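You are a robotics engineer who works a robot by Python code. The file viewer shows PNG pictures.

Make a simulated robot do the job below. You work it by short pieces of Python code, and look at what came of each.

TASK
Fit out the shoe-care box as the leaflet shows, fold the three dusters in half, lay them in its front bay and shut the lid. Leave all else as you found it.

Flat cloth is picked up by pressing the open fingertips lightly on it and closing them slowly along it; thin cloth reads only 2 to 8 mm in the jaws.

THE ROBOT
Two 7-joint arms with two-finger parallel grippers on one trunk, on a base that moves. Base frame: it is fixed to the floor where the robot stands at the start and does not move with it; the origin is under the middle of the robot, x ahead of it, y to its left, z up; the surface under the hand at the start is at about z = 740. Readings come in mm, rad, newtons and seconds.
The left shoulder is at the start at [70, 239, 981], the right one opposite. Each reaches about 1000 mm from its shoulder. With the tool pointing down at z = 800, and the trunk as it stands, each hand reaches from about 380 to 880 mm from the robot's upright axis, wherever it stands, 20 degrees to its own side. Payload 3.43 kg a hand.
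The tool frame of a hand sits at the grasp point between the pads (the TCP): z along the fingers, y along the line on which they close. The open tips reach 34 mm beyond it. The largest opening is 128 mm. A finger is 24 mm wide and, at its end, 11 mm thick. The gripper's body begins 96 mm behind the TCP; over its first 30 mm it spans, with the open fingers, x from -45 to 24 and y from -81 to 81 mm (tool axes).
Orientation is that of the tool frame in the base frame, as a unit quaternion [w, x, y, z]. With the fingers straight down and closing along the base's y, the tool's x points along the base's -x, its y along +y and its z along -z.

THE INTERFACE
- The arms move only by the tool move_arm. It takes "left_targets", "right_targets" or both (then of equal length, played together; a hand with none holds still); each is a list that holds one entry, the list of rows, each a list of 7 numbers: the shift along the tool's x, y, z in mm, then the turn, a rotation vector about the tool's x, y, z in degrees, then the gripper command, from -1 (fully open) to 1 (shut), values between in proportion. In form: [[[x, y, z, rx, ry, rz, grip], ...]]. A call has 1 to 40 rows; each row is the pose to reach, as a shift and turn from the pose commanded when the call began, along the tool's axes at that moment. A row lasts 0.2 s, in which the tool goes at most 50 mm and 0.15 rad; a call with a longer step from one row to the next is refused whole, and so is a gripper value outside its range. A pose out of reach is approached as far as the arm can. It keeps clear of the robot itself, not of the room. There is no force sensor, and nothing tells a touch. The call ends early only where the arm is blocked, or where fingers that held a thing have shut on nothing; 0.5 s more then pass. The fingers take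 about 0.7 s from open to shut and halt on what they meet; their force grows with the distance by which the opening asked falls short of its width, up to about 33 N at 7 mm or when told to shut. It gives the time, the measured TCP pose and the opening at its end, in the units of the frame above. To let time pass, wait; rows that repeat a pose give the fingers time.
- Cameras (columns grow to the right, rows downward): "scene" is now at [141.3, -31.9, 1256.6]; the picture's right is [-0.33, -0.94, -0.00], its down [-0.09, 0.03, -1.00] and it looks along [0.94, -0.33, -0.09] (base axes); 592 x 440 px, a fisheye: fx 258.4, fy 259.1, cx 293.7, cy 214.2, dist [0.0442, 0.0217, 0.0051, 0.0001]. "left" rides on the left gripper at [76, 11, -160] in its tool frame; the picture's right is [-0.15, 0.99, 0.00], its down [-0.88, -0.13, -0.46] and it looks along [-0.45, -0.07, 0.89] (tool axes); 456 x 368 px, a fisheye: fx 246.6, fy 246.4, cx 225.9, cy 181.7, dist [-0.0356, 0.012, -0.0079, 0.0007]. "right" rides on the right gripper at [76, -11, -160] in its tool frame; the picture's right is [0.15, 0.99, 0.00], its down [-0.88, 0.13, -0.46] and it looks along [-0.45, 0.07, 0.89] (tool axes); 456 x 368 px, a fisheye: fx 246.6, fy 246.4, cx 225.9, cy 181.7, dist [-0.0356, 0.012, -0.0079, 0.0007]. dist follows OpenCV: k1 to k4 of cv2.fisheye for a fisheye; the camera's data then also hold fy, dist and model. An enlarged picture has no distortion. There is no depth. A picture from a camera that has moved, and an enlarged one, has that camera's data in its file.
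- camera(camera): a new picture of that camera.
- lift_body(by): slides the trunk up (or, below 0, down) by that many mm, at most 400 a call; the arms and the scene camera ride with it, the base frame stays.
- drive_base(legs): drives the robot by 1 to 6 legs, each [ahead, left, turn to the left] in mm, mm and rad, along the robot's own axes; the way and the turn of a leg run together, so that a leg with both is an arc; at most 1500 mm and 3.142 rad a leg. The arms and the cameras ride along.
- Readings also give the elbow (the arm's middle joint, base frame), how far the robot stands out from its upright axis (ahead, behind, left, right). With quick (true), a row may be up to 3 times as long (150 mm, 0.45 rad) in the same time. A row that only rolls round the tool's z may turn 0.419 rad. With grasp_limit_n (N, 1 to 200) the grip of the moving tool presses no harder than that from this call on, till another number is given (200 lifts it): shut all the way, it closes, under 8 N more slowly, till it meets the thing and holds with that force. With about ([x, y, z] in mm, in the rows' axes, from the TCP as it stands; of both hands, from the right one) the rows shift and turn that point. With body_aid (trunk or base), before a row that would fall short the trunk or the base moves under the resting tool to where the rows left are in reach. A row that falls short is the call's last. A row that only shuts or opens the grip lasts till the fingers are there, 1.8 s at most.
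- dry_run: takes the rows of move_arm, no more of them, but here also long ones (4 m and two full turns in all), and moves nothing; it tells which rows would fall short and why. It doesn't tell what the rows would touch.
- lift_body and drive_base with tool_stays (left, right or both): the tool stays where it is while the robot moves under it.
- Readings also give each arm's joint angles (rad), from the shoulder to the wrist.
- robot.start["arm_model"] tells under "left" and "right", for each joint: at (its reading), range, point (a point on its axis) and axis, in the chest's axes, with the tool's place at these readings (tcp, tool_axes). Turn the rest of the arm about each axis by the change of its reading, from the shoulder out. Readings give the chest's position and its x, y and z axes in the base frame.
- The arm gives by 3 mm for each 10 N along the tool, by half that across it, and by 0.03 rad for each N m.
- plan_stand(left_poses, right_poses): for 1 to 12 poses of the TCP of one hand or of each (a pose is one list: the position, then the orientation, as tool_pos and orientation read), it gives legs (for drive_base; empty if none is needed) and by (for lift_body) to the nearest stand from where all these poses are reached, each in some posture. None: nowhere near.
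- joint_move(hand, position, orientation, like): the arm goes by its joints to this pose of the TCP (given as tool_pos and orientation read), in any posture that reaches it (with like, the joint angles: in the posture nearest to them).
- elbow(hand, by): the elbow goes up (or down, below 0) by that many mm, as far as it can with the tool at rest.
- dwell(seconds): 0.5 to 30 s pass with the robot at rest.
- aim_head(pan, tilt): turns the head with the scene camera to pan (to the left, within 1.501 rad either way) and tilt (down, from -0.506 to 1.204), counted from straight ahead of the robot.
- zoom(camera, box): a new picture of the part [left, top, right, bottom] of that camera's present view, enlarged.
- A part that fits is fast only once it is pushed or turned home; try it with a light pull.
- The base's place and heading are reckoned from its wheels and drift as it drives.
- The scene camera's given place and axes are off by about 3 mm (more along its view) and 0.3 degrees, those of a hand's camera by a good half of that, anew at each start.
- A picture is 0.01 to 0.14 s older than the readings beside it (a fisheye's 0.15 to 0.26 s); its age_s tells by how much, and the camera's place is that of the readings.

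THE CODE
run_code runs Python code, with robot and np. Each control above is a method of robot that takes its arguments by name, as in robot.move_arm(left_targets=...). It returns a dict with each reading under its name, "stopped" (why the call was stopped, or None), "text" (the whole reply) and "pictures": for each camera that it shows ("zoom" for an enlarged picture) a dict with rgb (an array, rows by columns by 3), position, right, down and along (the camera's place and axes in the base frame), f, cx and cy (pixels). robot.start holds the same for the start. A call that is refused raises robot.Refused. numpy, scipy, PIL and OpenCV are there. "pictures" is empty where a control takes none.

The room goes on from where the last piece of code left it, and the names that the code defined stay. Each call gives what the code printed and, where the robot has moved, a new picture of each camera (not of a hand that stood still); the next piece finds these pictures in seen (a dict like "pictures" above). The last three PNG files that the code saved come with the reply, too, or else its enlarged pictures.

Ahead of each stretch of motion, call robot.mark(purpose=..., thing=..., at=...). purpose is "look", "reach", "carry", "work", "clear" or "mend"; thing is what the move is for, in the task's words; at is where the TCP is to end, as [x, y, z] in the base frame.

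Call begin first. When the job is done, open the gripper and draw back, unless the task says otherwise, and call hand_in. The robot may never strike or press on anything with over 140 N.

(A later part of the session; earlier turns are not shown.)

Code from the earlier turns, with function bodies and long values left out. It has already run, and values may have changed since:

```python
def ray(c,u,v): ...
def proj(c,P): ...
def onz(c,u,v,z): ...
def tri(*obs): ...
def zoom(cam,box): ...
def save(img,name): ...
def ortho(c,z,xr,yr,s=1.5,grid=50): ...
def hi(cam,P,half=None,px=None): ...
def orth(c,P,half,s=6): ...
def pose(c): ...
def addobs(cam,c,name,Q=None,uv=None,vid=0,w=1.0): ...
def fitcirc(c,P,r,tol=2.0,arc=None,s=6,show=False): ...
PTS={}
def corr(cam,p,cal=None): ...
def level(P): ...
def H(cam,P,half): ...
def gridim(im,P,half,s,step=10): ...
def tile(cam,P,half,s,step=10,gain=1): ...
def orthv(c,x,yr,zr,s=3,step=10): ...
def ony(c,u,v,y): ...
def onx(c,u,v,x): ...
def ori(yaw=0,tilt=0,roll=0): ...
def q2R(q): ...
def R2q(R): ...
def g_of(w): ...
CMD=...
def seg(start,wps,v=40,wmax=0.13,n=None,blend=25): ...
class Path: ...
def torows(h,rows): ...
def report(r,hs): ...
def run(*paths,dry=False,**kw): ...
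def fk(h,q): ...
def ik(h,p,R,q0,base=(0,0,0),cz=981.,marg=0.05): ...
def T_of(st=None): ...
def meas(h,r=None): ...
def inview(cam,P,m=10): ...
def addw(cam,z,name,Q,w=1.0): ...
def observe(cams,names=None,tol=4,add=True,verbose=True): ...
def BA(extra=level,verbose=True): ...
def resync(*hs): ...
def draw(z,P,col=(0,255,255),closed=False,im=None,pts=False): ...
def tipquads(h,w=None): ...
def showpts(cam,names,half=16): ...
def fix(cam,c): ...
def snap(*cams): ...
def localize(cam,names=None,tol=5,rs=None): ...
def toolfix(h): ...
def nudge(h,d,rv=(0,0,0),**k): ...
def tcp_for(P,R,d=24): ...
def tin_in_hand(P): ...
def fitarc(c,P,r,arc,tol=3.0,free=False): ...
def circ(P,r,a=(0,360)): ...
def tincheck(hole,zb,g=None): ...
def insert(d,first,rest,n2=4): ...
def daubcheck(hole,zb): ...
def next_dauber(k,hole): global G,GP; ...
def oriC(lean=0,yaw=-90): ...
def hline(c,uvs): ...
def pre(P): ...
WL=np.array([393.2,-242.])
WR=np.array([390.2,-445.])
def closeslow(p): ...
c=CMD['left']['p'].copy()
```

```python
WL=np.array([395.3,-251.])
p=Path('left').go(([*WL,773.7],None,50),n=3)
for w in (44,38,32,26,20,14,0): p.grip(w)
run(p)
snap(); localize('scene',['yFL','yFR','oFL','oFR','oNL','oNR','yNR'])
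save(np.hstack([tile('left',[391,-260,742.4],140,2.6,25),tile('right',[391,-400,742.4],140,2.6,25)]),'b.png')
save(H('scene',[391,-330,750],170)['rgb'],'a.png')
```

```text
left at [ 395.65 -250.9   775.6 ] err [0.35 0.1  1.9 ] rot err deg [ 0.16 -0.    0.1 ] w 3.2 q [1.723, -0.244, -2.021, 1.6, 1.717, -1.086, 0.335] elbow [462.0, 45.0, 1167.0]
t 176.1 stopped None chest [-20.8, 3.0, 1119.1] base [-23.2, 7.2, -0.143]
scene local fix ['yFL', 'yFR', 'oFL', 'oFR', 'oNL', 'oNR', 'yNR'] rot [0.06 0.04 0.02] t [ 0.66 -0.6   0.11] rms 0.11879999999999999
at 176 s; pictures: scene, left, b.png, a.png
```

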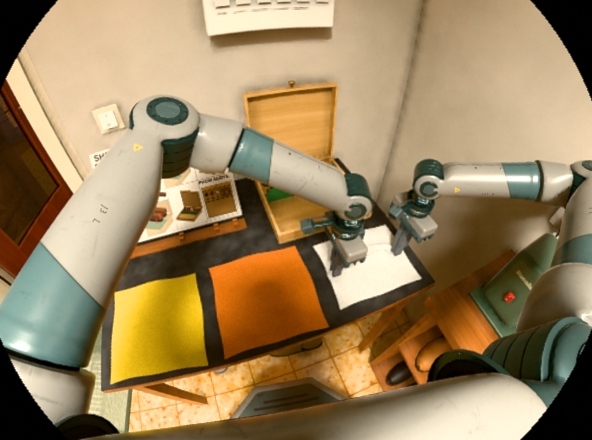

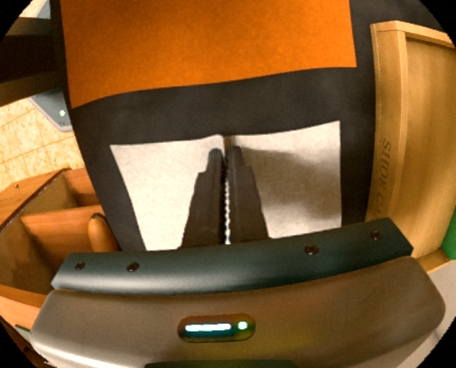

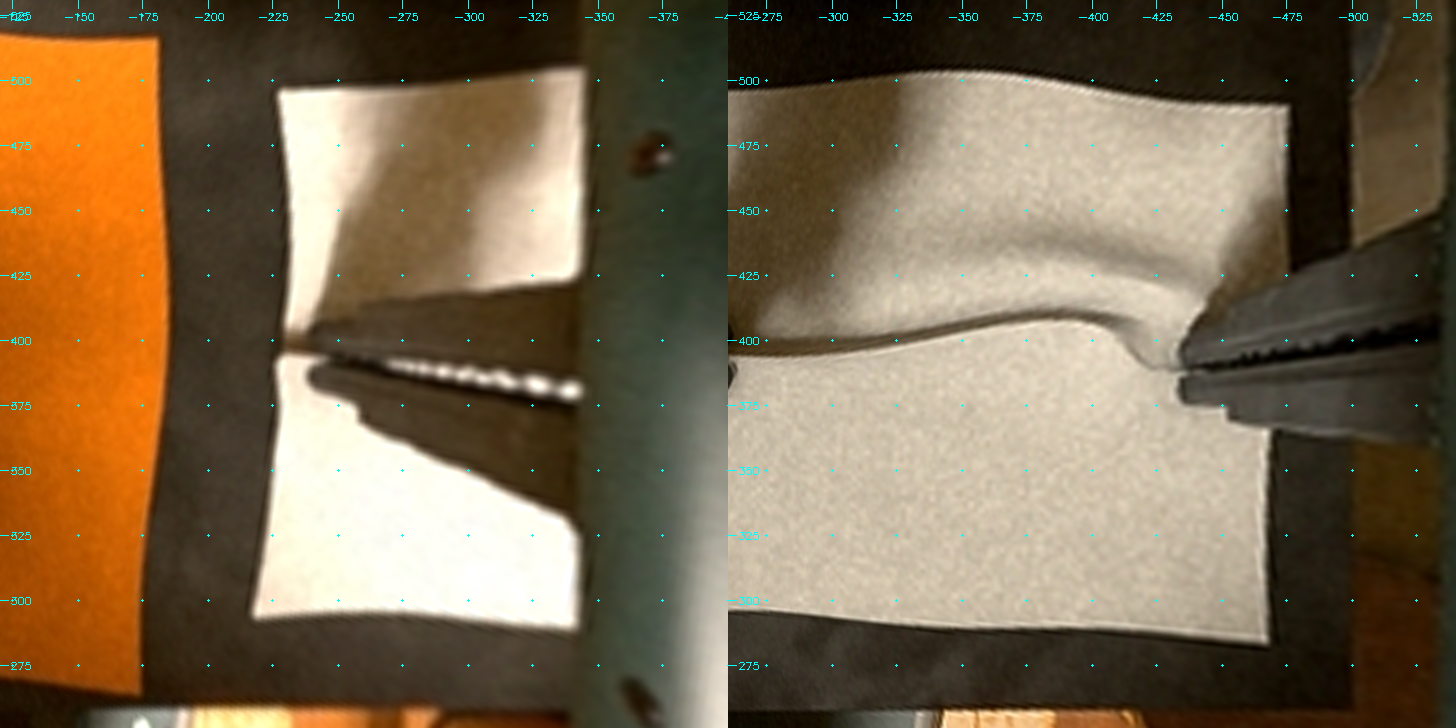

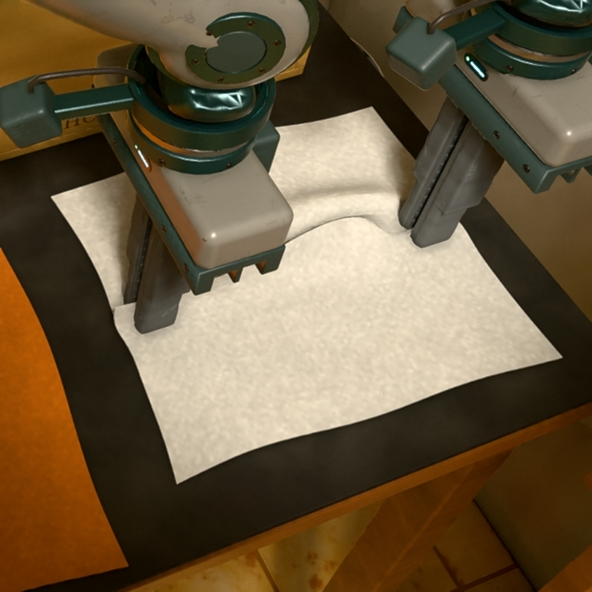

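```python
robot.mark(purpose='work',thing='white duster',at=[450,-420,895])
RC=ori(-90)
pl=Path('left').go(([395,-250,840],),([450,-224,898],RC),v=25,blend=20)
pr=Path('right').go(([390.5,-445,840],),([450,-420,898],RC),v=25,blend=20)
run(pl,pr)
snap()
save(H('scene',[450,-320,810],170)['rgb'],'a.png')
save(np.hstack([H('left',[450,-224,820],110)['rgb'],H('right',[450,-400,820],110)['rgb']]),'b.png')
```

```text
left at [ 449.49 -224.1   898.6 ] err [-0.51 -0.1   0.6 ] rot err deg [ 0.16  0.16 -0.26] w 3.0 q [1.88, -0.108, -1.887, 1.6, 1.887, -1.229, 0.171] elbow [470.0, 100.0, 1241.0]
right at [ 449.14 -420.    898.  ] err [-0.86  0.    0.  ] rot err deg [ 0.16 -0.   -0.26] w 2.5 q [1.904, 1.059, -1.963, 2.025, -1.471, 1.41, -0.787] elbow [185.0, -629.0, 1187.0]
t 178.2 stopped None chest [-20.1, 2.9, 1121.8] base [-23.2, 7.2, -0.143]
at 179 s; pictures: scene, right, left, a.png, b.png
```

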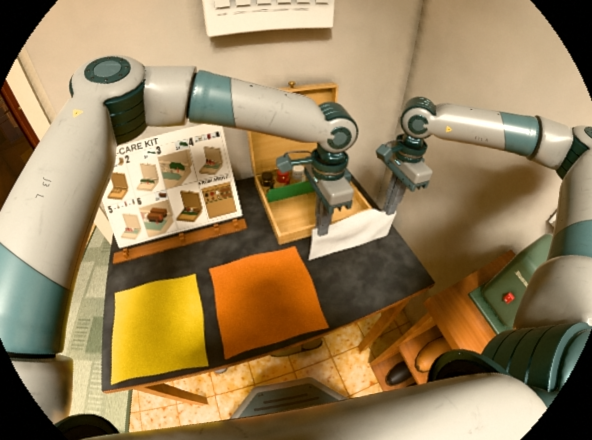

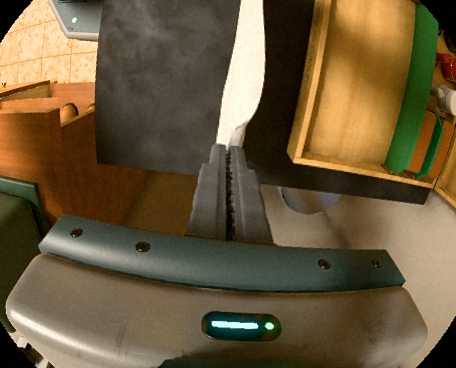

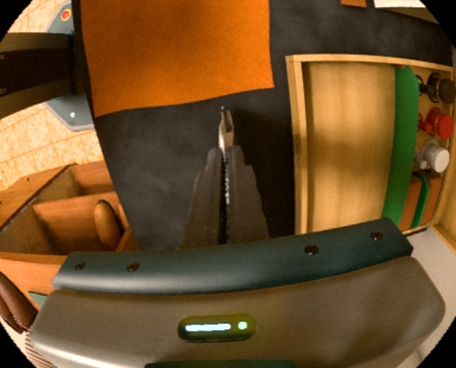

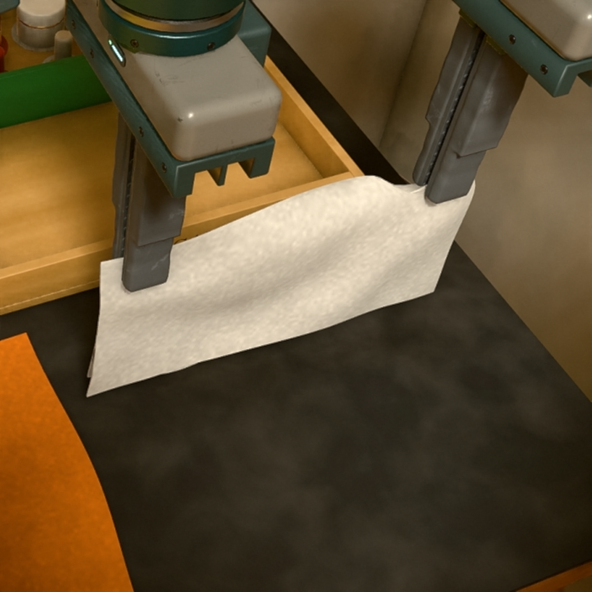

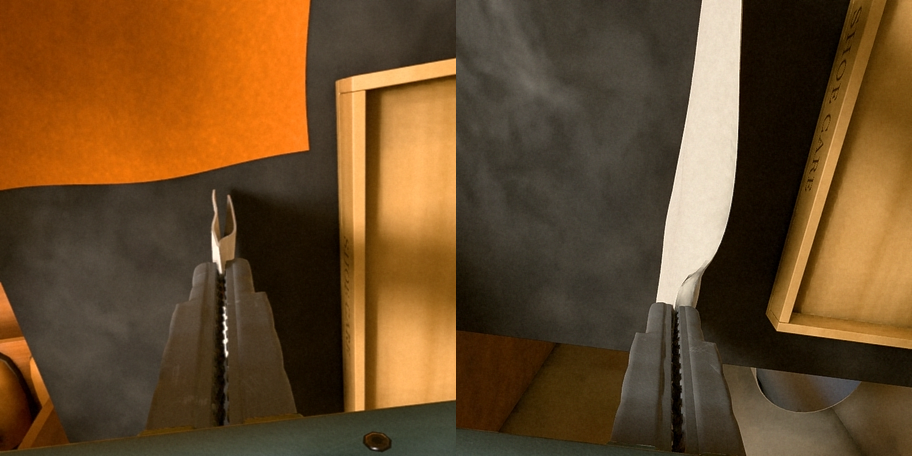

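```python
localize('scene',['yFL','yFR','oFL','oFR','oNL','oNR','yNR'])
save(orthv(H('scene',[447,-320,810],190),447,(-480,-170),(730,910),4),'a.png')
```

```text
scene local fix ['yFL', 'yFR', 'oFL', 'oFR', 'oNL', 'oNR', 'yNR'] rot [0.01 0.03 0.  ] t [ 0.62  0.08 -0.05] rms 0.06
at 180 s; pictures: a.png
```

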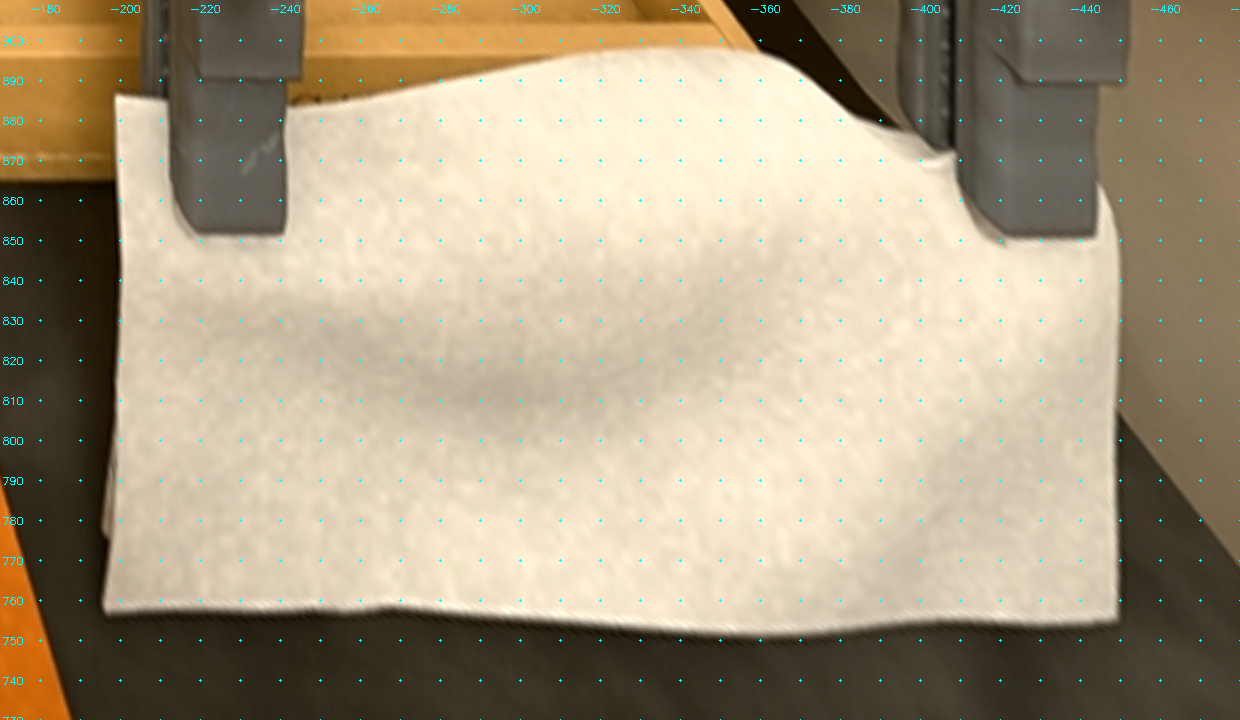

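```python
def tipose(x,y,z,lean): 
    R=oriC(lean); return (tcp_for([x,y,z],R,34),R)
def both(wps,yl,yr,**k):
    return [Path(h).go(*[tipose(x+dx,y,z,l) for x,z,l in wps],**k) for h,y,dx in (('left',yl,0.3),('right',yr,1.0))]
YL,YR=-195.5,-391.5
robot.mark(purpose='carry',thing='white duster',at=[570,-392,790])
pl,pr=both([(500,893,0),(660,896,0),(695,882,0),(691,854,-3),(666,841,-10),(637,814,-20)],YL,YR,v=26,blend=12,n=17)
r=run(pl,pr,dry=True)
if 'every row' in r['text']: run(pl,pr)
snap()
save(H('scene',[640,-294,780],180)['rgb'],'a.png')
save(np.hstack([H('left',[640,-190,780],110)['rgb'],H('right',[640,-350,780],110)['rgb']]),'b.png')
```

```text
17 rows: every row is in reach
left at [ 625.55 -195.11  846.5 ] err [-0.13  0.39  0.55] rot err deg [-0.31  0.13 -0.24] w 3.0 q [1.819, -0.08, -2.08, 1.41, 1.545, -1.101, 0.086] elbow [482.0, 112.0, 1211.0]
right at [ 625.8  -391.61  845.9 ] err [-0.58 -0.11 -0.05] rot err deg [-0.09  0.21 -0.04] w 2.5 q [1.752, 0.827, -1.981, 1.726, -1.758, 1.031, -0.744] elbow [276.0, -577.0, 1166.0]
t 184.3 stopped None chest [-19.3, 3.2, 1121.9] base [-23.2, 7.2, -0.143]
at 184 s; pictures: scene, right, left, a.png, b.png
```

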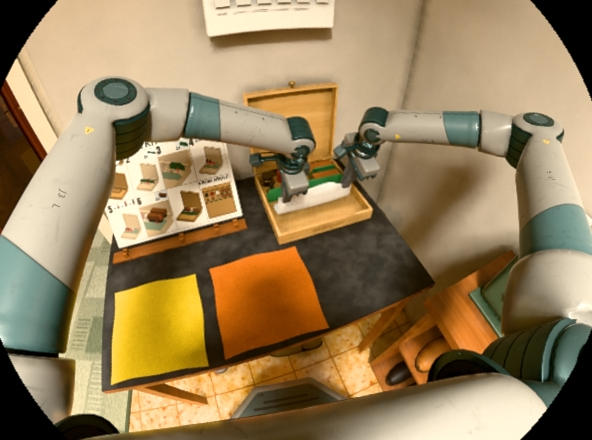

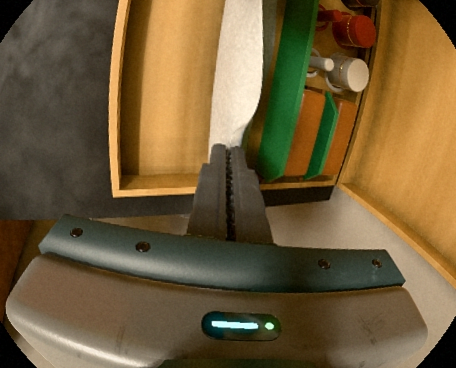

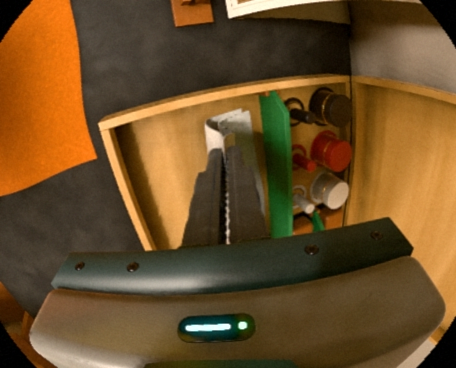

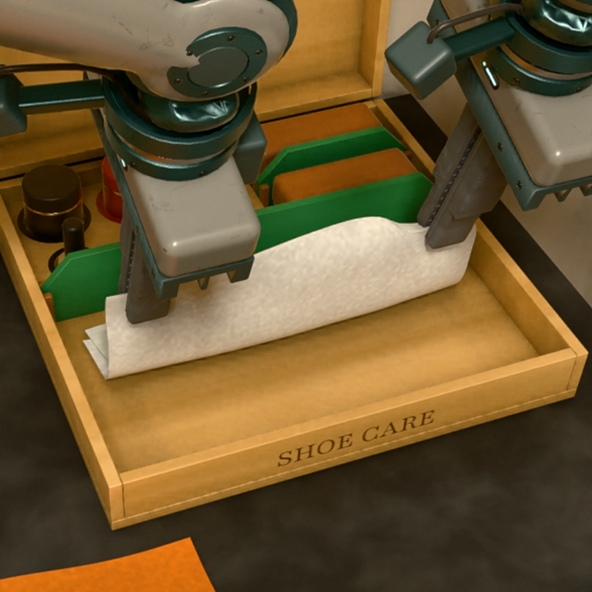

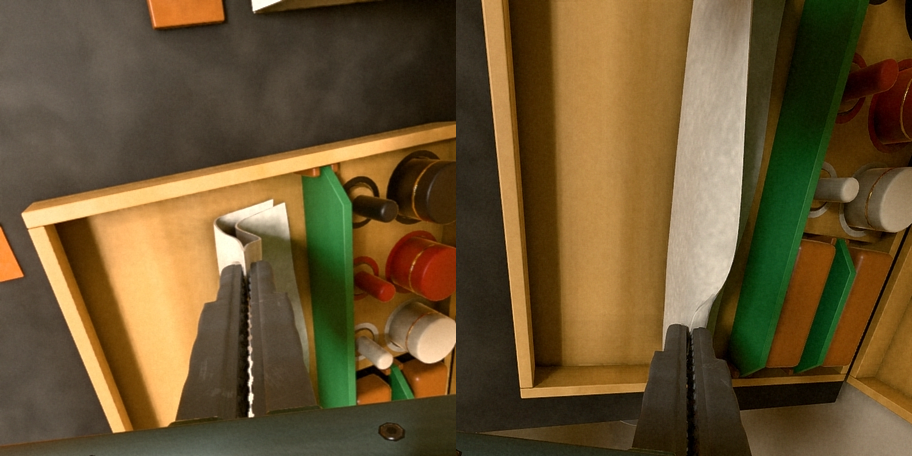

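```python
save(np.hstack([tile('left',[640,-200,751],85,4,10,gain=1.3),tile('right',[640,-350,751],85,4,10,gain=1.5)]),'b.png')
```

```text
at 184 s; pictures: b.png
```

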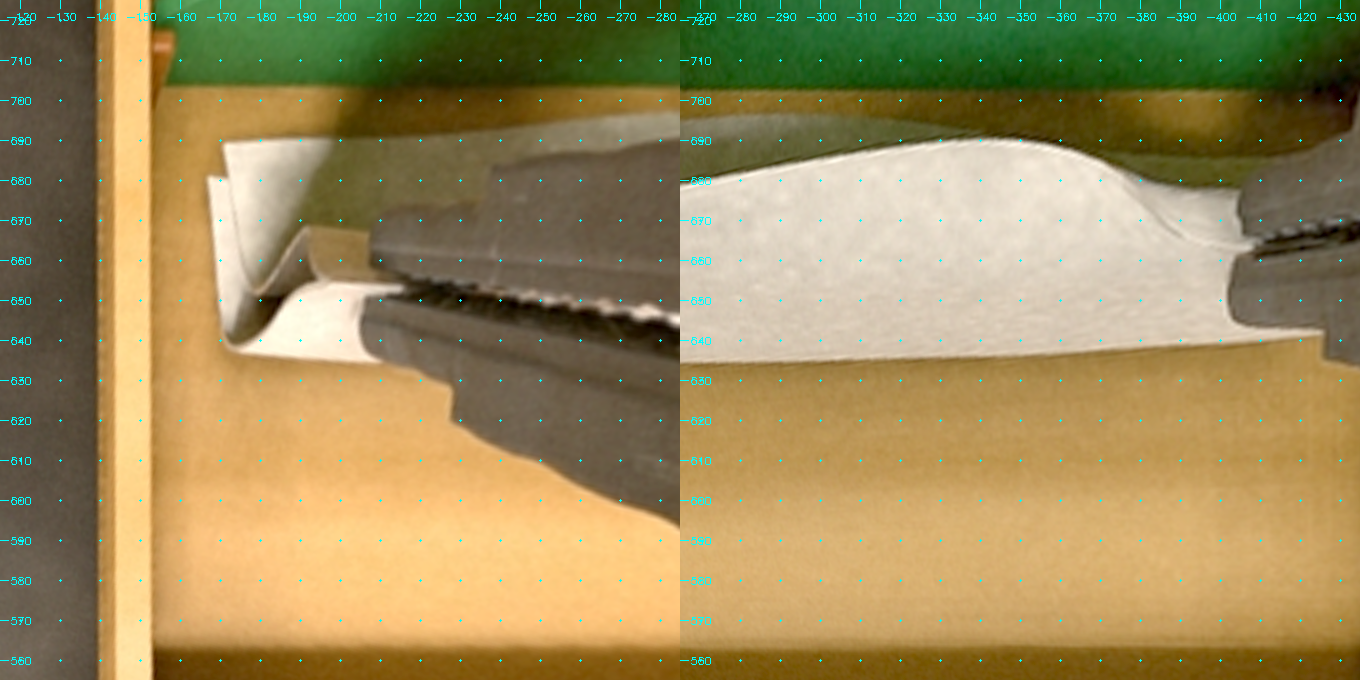

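```python
pl,pr=both([(608,786,-30),(585,763,-35)],YL,YR,v=20,blend=10)
r=run(pl,pr,dry=True)
if 'every row' in r['text']: run(pl,pr)
snap()
save(H('scene',[620,-294,770],180)['rgb'],'a.png')
save(np.hstack([tile('left',[620,-200,751],90,3.8,10,gain=1.3),tile('right',[620,-350,751],90,3.8,10,gain=1.3)]),'b.png')
```

```text
6 rows: every row is in reach
left at [ 565.85 -195.11  791.5 ] err [0.05 0.39 0.65] rot err deg [-0.13  0.36  0.03] w 3.0 q [1.744, -0.148, -2.142, 1.674, 1.089, -1.236, 0.593] elbow [478.0, 84.0, 1176.0]
right at [ 565.5  -391.31  791.5 ] err [-1.    0.19  0.65] rot err deg [-0.13  0.21  0.03] w 2.5 q [1.593, 1.007, -1.995, 2.051, -2.377, 0.916, -0.326] elbow [214.0, -620.0, 1113.0]
t 186.1 stopped None chest [-20.0, 3.0, 1120.7] base [-23.2, 7.2, -0.143]
at 186 s; pictures: scene, right, left, a.png, b.png
```

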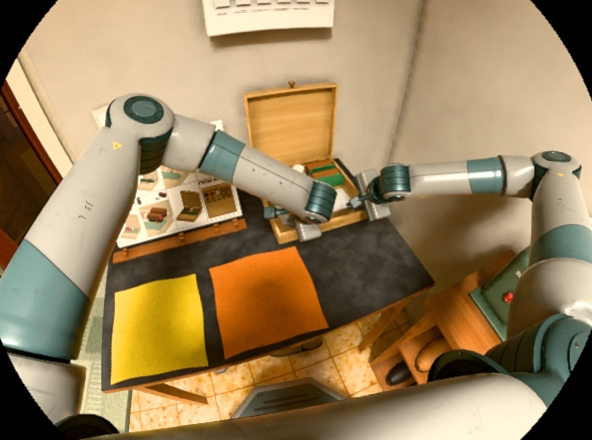

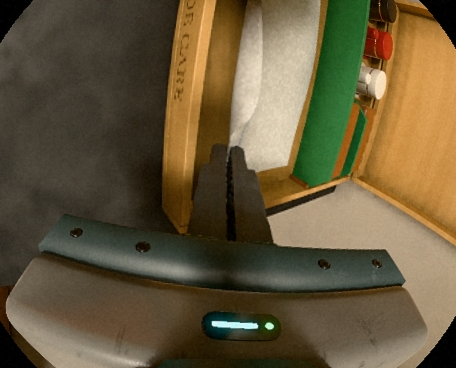

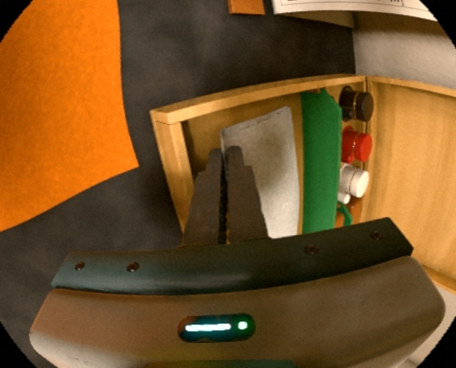

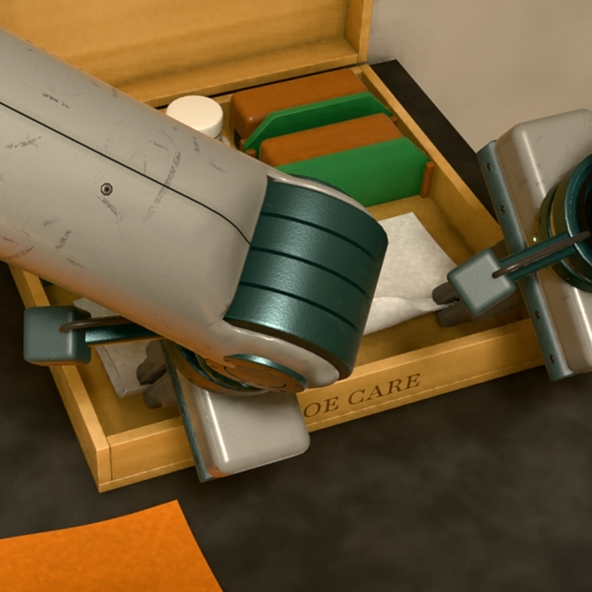

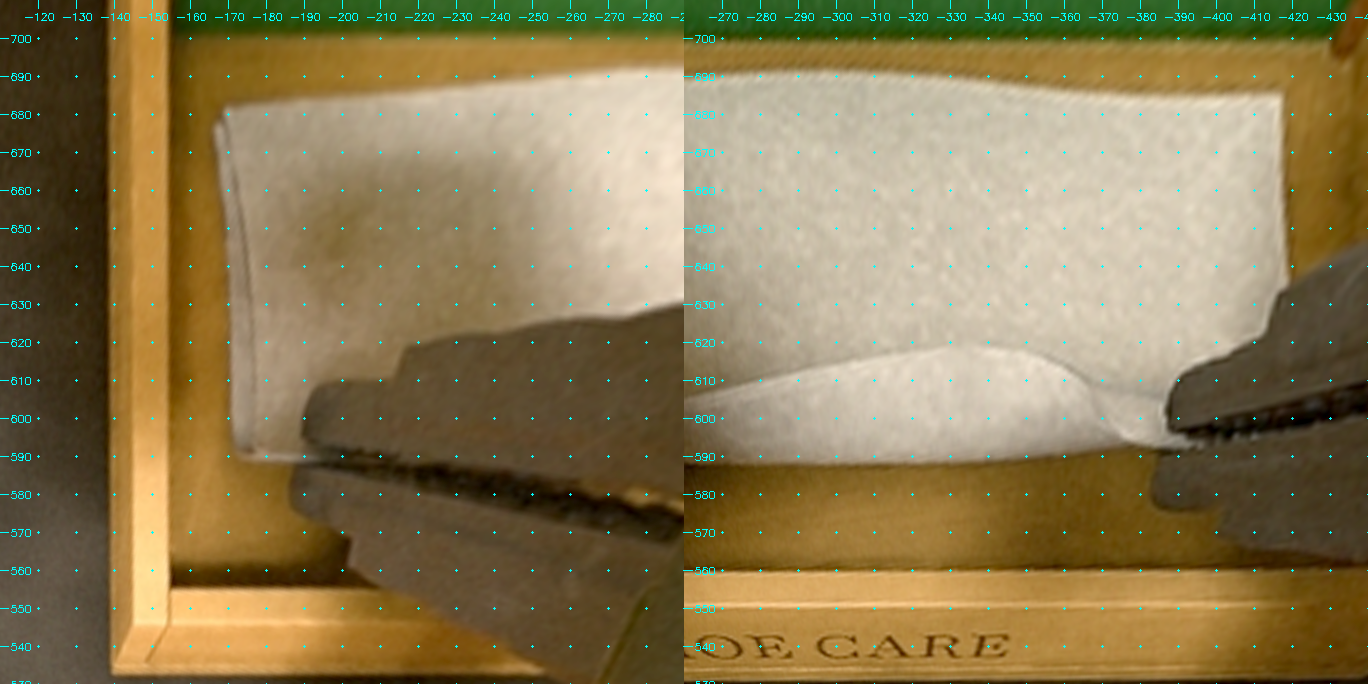

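```python
robot.mark(purpose='work',thing='white duster',at=[563,-395,790])
pl,pr=both([(583,762.5,-36)],YL+4,YR-4,n=3)
run(pl,pr)
snap()
save(np.hstack([H('left',[600,-220,760],100)['rgb'],H('right',[600,-340,760],100)['rgb']]),'a.png')
save(np.hstack([tile('left',[620,-200,751],90,3.8,10,gain=1.3),tile('right',[620,-350,751],90,3.8,10,gain=1.3)]),'b.png')
```

```text
left at [ 562.55 -193.    790.2 ] err [-0.77 -1.5   0.19] rot err deg [-0.1   0.26 -0.31] w 3.0 q [1.744, -0.15, -2.15, 1.696, 1.063, -1.248, 0.621] elbow [478.0, 84.0, 1176.0]
right at [ 562.39 -393.8   790.8 ] err [-1.62  1.7   0.79] rot err deg [0.36 0.1  0.36] w 2.5 q [1.581, 1.028, -1.991, 2.061, -2.409, 0.897, -0.321] elbow [206.0, -624.0, 1110.0]
t 187.0 stopped None chest [-20.2, 2.8, 1120.7] base [-23.2, 7.2, -0.143]
at 187 s; pictures: scene, right, left, a.png, b.png
```

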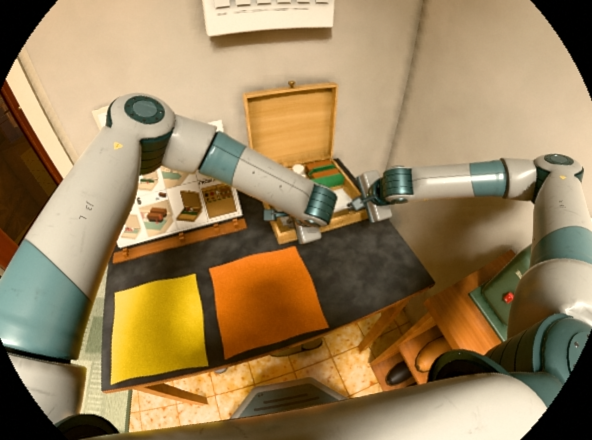

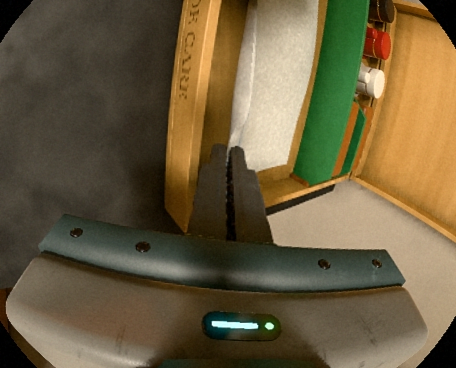

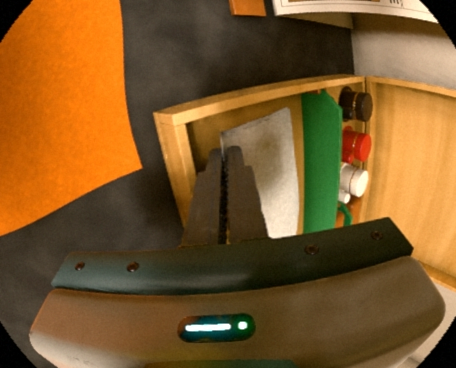

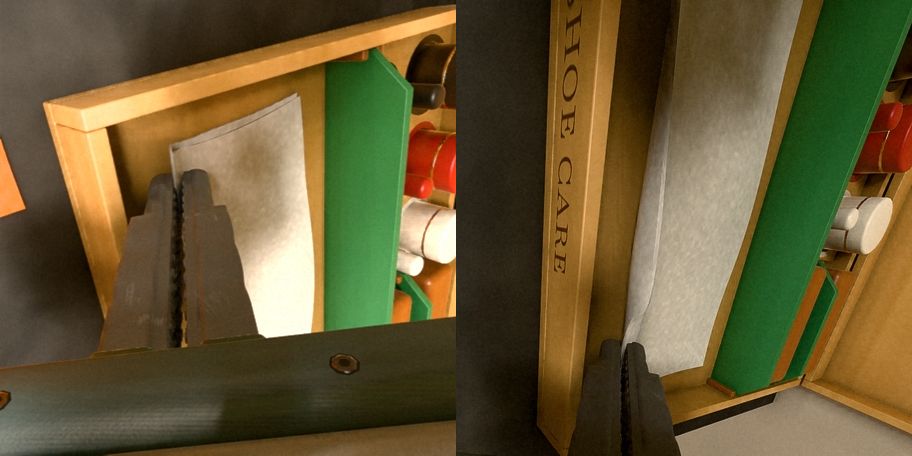

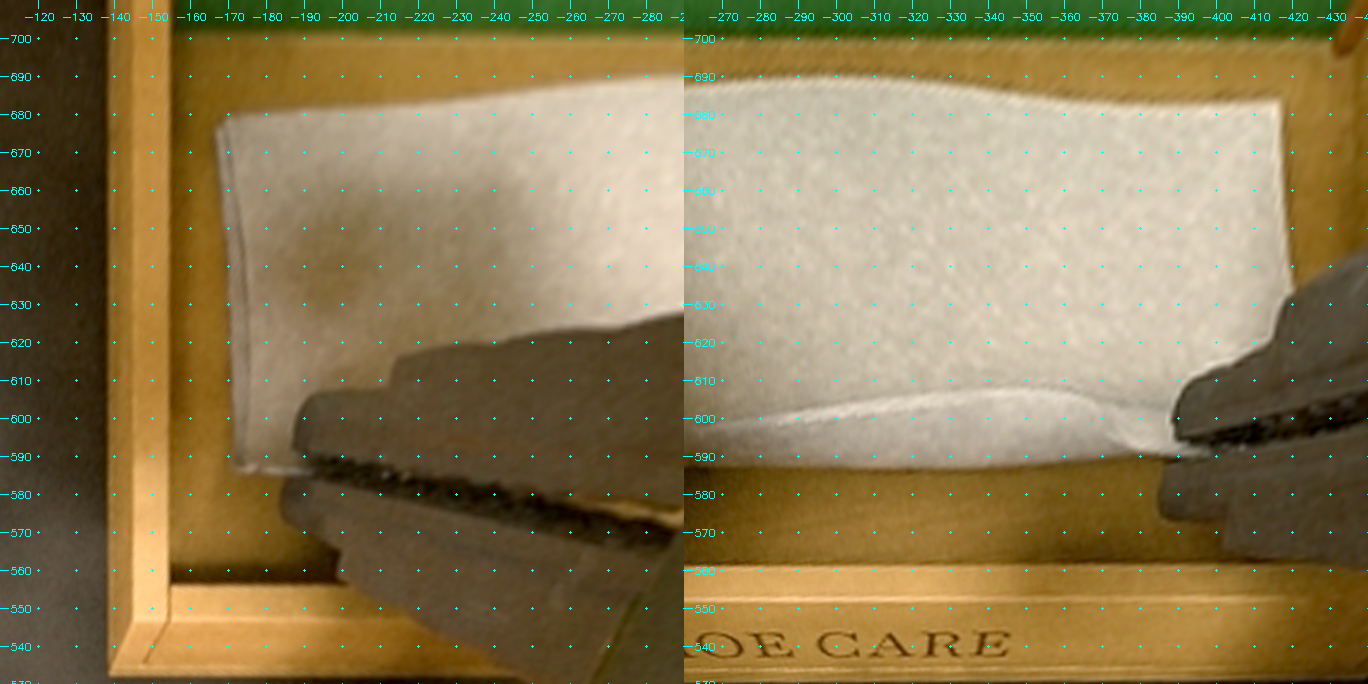

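```python
robot.mark(purpose='clear',thing='white duster',at=[535,-395,850])
ps=[]
for h in ('left','right'):
    c=CMD[h]; ps.append(Path(h).grip(15).go((c['p']-c['R'].apply([0,0,30])+[1.5,0,0],),(c['p']-c['R'].apply([0,0,52])+[4,0,14],),v=18,blend=8))
run(*ps)
snap()
save(np.hstack([H('left',[610,-220,760],110)['rgb'],H('right',[610,-340,760],110)['rgb']]),'a.png')
save(np.hstack([tile('left',[620,-200,751],90,3.8,10,gain=1.3),tile('right',[620,-350,751],90,3.8,10,gain=1.3)]),'b.png')
```

```text
left at [ 536.55 -191.15  846.1 ] err [-0.2   0.35  0.02] rot err deg [-0.02  0.33  0.23] w 15.2 q [1.833, -0.136, -2.068, 1.798, 1.143, -1.321, 0.641] elbow [473.0, 89.0, 1216.0]
right at [ 536.09 -396.05  846.7 ] err [-1.36 -0.55  0.62] rot err deg [ 0.    0.26 -0.1 ] w 15.4 q [1.698, 1.096, -1.981, 2.182, -2.306, 0.991, -0.36] elbow [179.0, -636.0, 1137.0]
t 189.1 stopped None chest [-20.4, 2.9, 1121.6] base [-23.2, 7.2, -0.143]
at 189 s; pictures: scene, right, left, a.png, b.png
```

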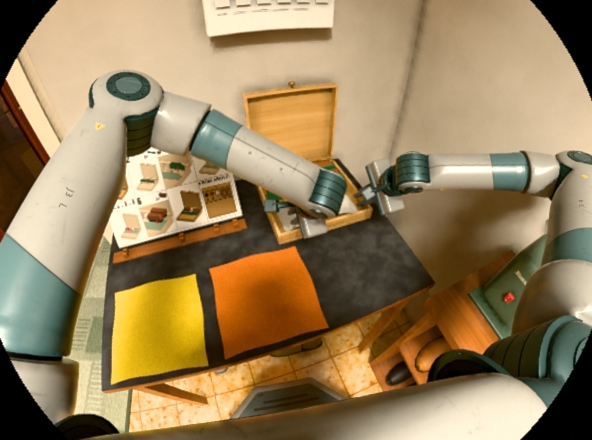

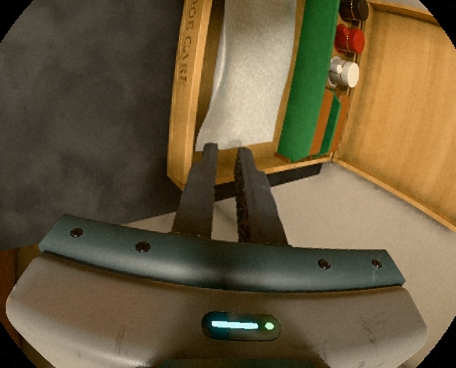

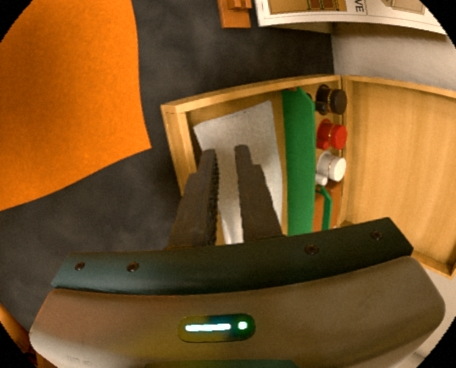

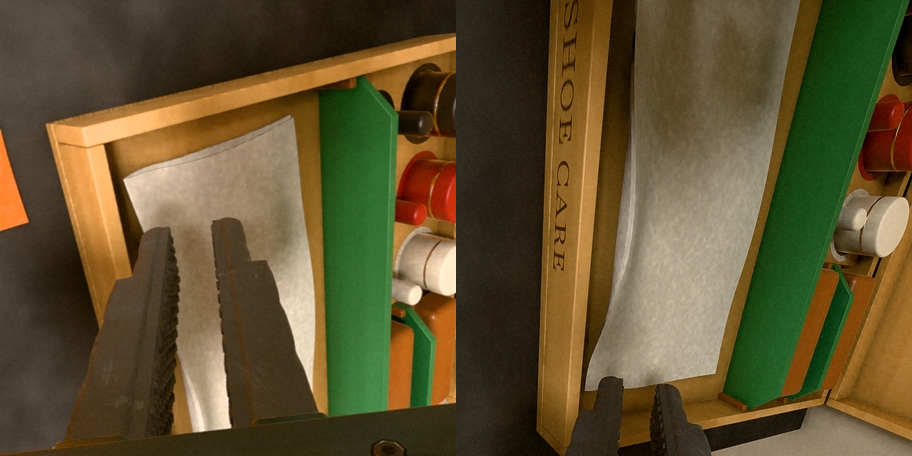

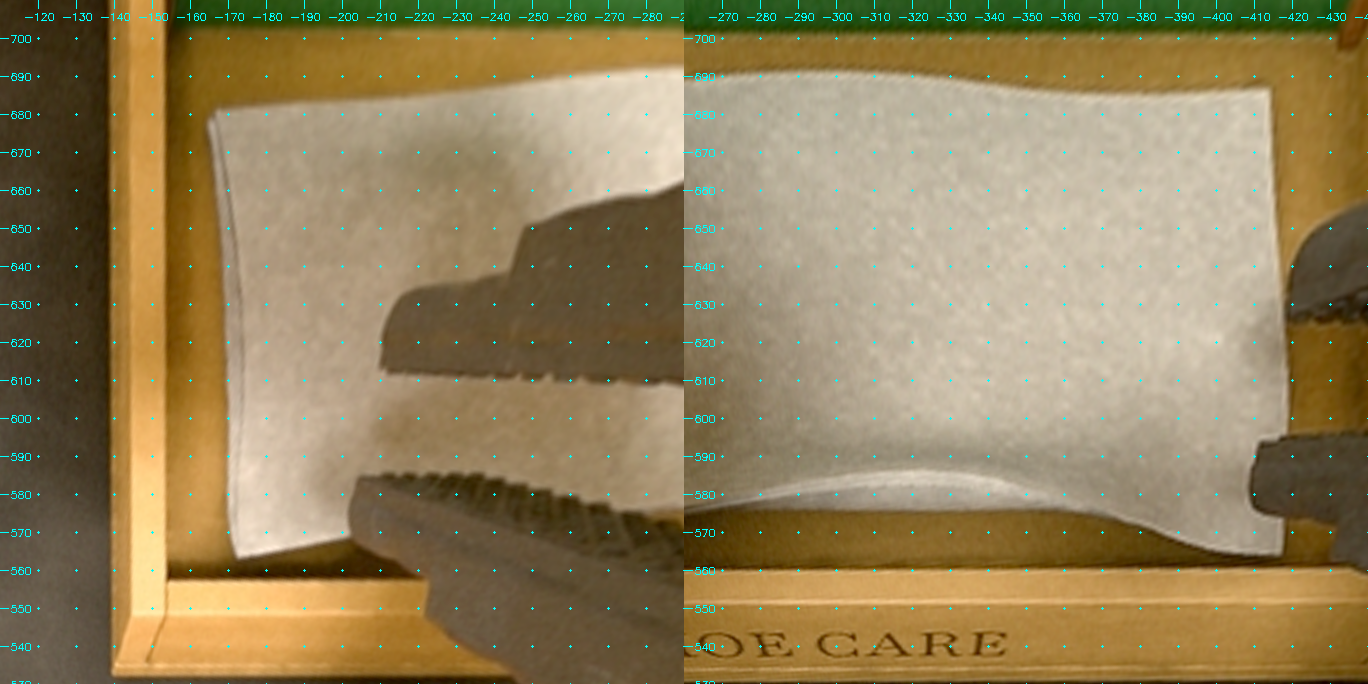

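```python
def midline(k,ins=26):
    L=(PTS[k+'FL']+PTS[k+'NL'])[:2]/2; R=(PTS[k+'FR']+PTS[k+'NR'])[:2]/2; u=(L-R)/np.linalg.norm(L-R)
    return L-u*ins,R+u*ins
WL,WR=midline('o'); print(WL,WR)
RC=ori(-90.85)
robot.mark(purpose='reach',thing='orange duster',at=[*WR,775])
pl=Path('left').go(([480,-130,868],oriC(-20),35),([*(WL+[0.3,0]),835],RC,62),([*(WL+[0.3,0]),792],),n=13)
pr=Path('right').go(([478,-330,868],oriC(-20),35),([*(WR+[0.7,0]),835],RC,62),([*(WR+[0.7,0]),792],),n=13)
r=run(pl,pr,dry=True)
if 'every row' in r['text']: run(pl,pr)
snap(); localize('scene',['yFL','yFR','yNR'])
save(H('scene',[620,-294,760],170)['rgb'],'a.png')
for h in ('left','right'): localize(h,['oFL','oFR','oNL','oNR']); print(toolfix(h)[0])
```

```text
[393.   45.4] [ 390.16 -152.17]
13 rows: every row is in reach
left at [393.27  45.   792.1 ] err [-0.03 -0.4   0.1 ] rot err deg [-0.08 -0.08  0.26] w 62.1 q [1.751, 0.438, -2.094, 2.332, 1.368, -1.136, 0.457] elbow [493.0, 332.0, 1177.0]
right at [ 389.52 -151.99  792.7 ] err [-1.33  0.18  0.7 ] rot err deg [0.24 0.08 0.1 ] w 62.6 q [1.651, 0.496, -1.96, 2.26, -1.747, 1.255, 0.08] elbow [373.0, -472.0, 1140.0]
t 193.0 stopped None chest [-19.8, 5.0, 1121.2] base [-23.2, 7.2, -0.143]
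scene local fix ['yFL', 'yNR'] rot [-0.01  0.01  0.  ] t [ 0.49  0.48 -0.4 ] rms 0.024
left local fix ['oFL', 'oNL'] rot [0.01 0.01 0.01] t [-0.4  0.6 -0.1] rms 0.010799999999999999
[392.85  45.63 791.98]
right local fix ['oFR', 'oNR'] rot [-0.   -0.02 -0.02] t [0.22 0.01 0.03] rms 0.0204
[ 389.76 -151.98  792.74]
at 193 s; pictures: scene, right, left, a.png
```

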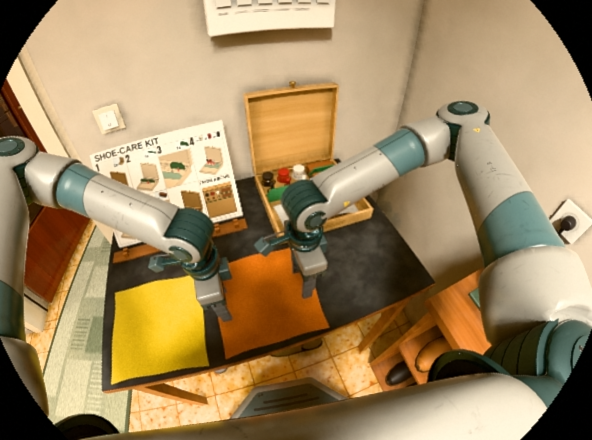

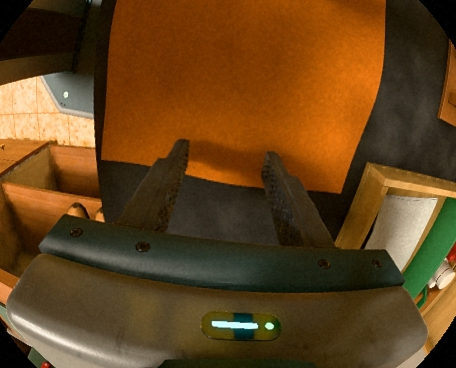

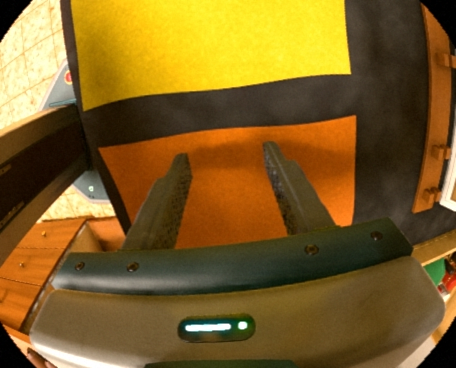

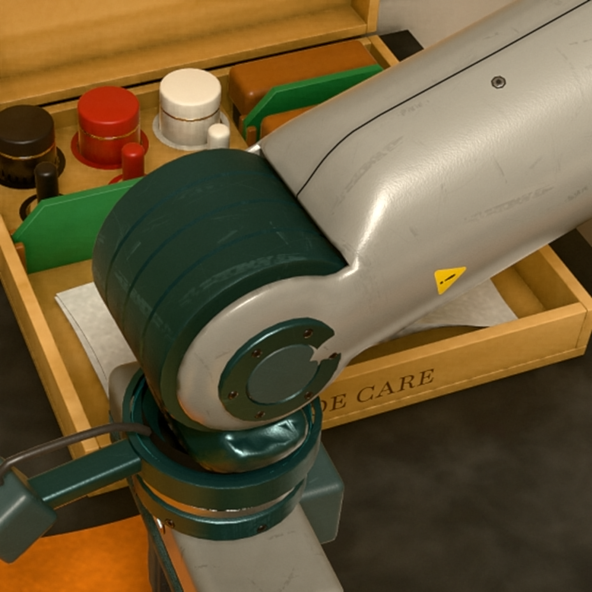

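```python
robot.mark(purpose='work',thing='orange duster',at=[*WR,775])
ps=[Path(h).go((CMD[h]['p']*[1,1,0]+[0,0,z],),n=3) for h,z in (('left',773.6),('right',773.6))]
for p in ps:
    for w in (55,48,41,34,27,20,14,0): p.grip(w)
run(*ps)
snap()
save(np.hstack([tile('left',[391,10,742.4],140,2.6,25),tile('right',[391,-100,742.4],140,2.6,25)]),'b.png')
save(H('scene',[391,-53,750],170)['rgb'],'a.png')
```

```text
left at [393.77  43.7  775.8 ] err [ 0.47 -1.7   2.2 ] rot err deg [-0.24 -0.08  0.1 ] w 2.5 q [1.716, 0.433, -2.108, 2.314, 1.328, -1.133, 0.463] elbow [496.0, 329.0, 1163.0]
right at [ 389.32 -150.99  775.8 ] err [-1.53  1.18  2.2 ] rot err deg [0.24 0.08 0.34] w 4.6 q [1.614, 0.49, -1.972, 2.246, -1.787, 1.246, 0.077] elbow [375.0, -470.0, 1126.0]
t 201.6 stopped None chest [-20.2, 5.2, 1121.2] base [-23.2, 7.2, -0.143]
at 202 s; pictures: scene, right, left, b.png, a.png
```

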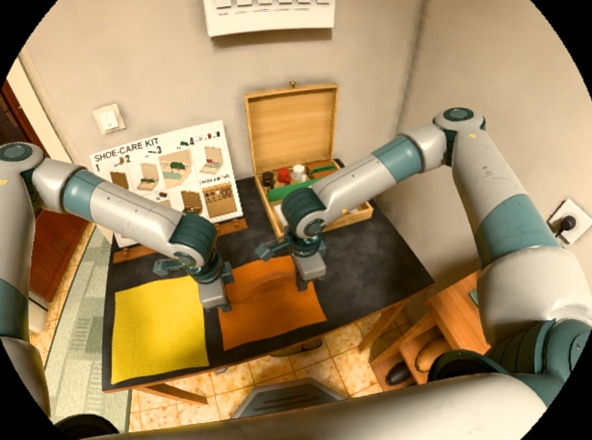

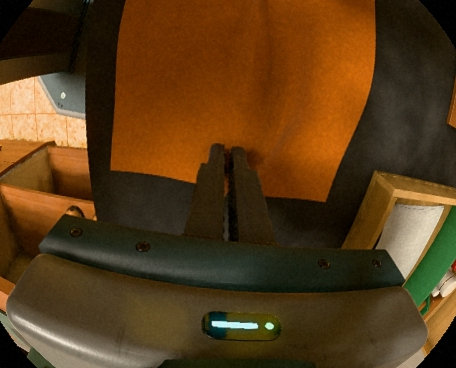

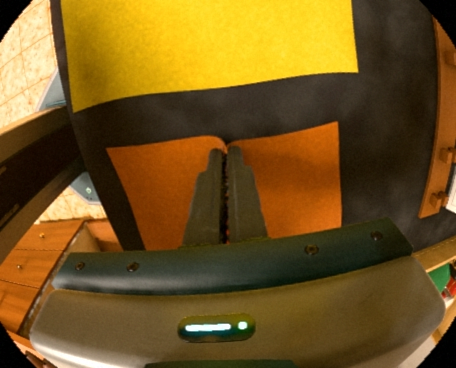

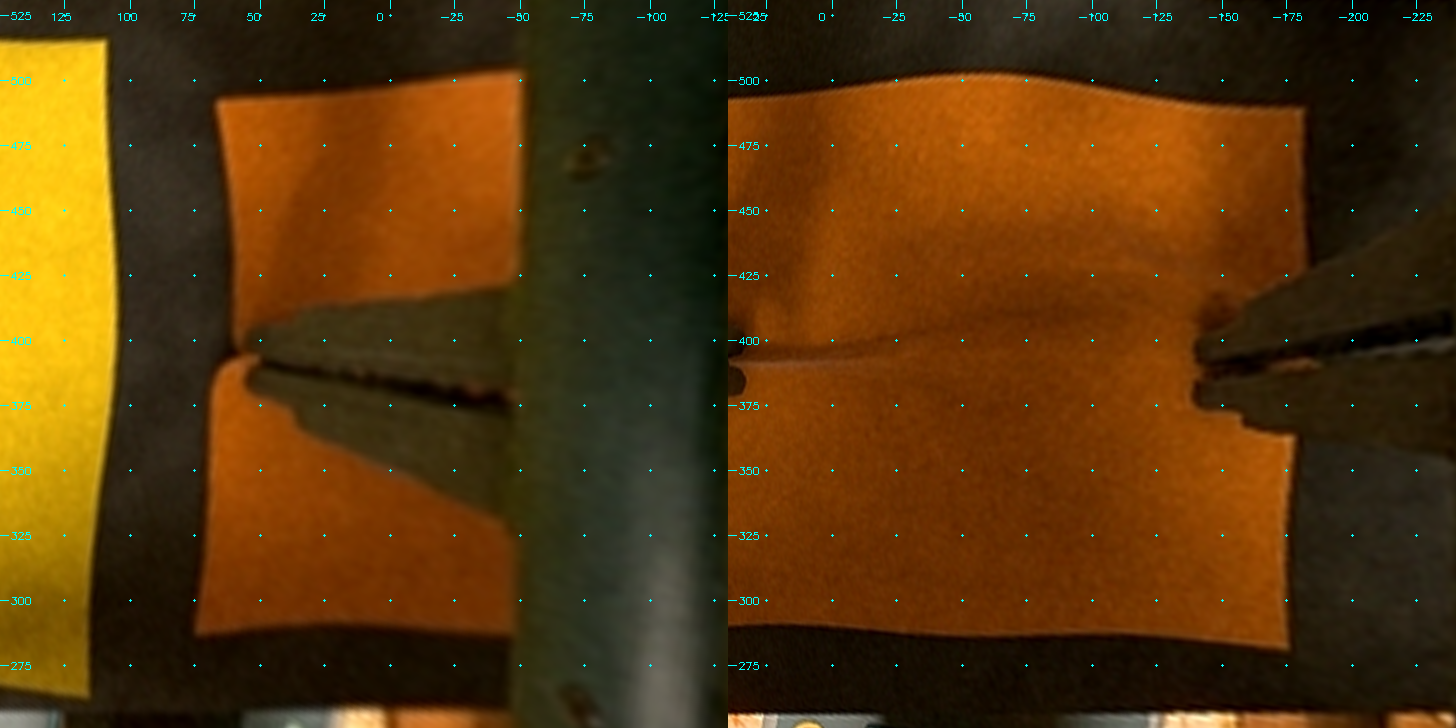

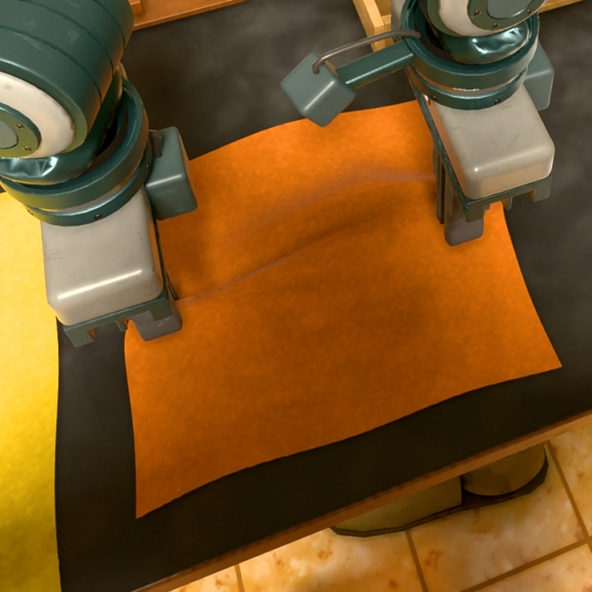

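```python
RC=ori(-90)
robot.mark(purpose='carry',thing='orange duster',at=[470,-392,905])
pl=Path('left').go((CMD['left']['p']*[1,1,0]+[0,0,850],),([410,10,902],),([470,-195,910],RC),v=28,blend=25)
pr=Path('right').go((CMD['right']['p']*[1,1,0]+[0,0,850],),([408.5,-187.8,902],),([470.7,-393,910],RC),v=28,blend=25,n=len(pl.rows))
run(pl,pr)
snap(); localize('scene',['yFL','yFR','yNR'])
save(orthv(H('scene',[467,-294,820],190),467,(-450,-140),(740,920),4),'a.png')
save(np.hstack([H('left',[470,-195,830],110)['rgb'],H('right',[470,-370,830],110)['rgb']]),'b.png')
save(np.hstack([H('left',[620,-250,760],130)['rgb'],H('right',[620,-330,760],130)['rgb']]),'c.png')
```

```text
left at [ 469.44 -197.03  910.7 ] err [-0.56 -2.03  0.7 ] rot err deg [-0.16  0.   -0.1 ] w 2.5 q [1.854, -0.023, -1.834, 1.634, 1.841, -1.29, 0.152] elbow [482.0, 134.0, 1233.0]
right at [ 469.29 -393.33  910.5 ] err [-1.41 -0.33  0.5 ] rot err deg [ 0.08  0.08 -0.26] w 2.5 q [1.874, 0.988, -1.899, 1.99, -1.45, 1.436, -0.745] elbow [213.0, -614.0, 1190.0]
t 205.3 stopped None chest [-19.9, 3.2, 1121.4] base [-23.2, 7.2, -0.143]
scene local fix ['yFL', 'yFR', 'yNR'] rot [-0.01  0.02  0.  ] t [ 0.46  0.24 -0.02] rms 0.054
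at 206 s; pictures: scene, right, left, a.png, b.png, c.png
```

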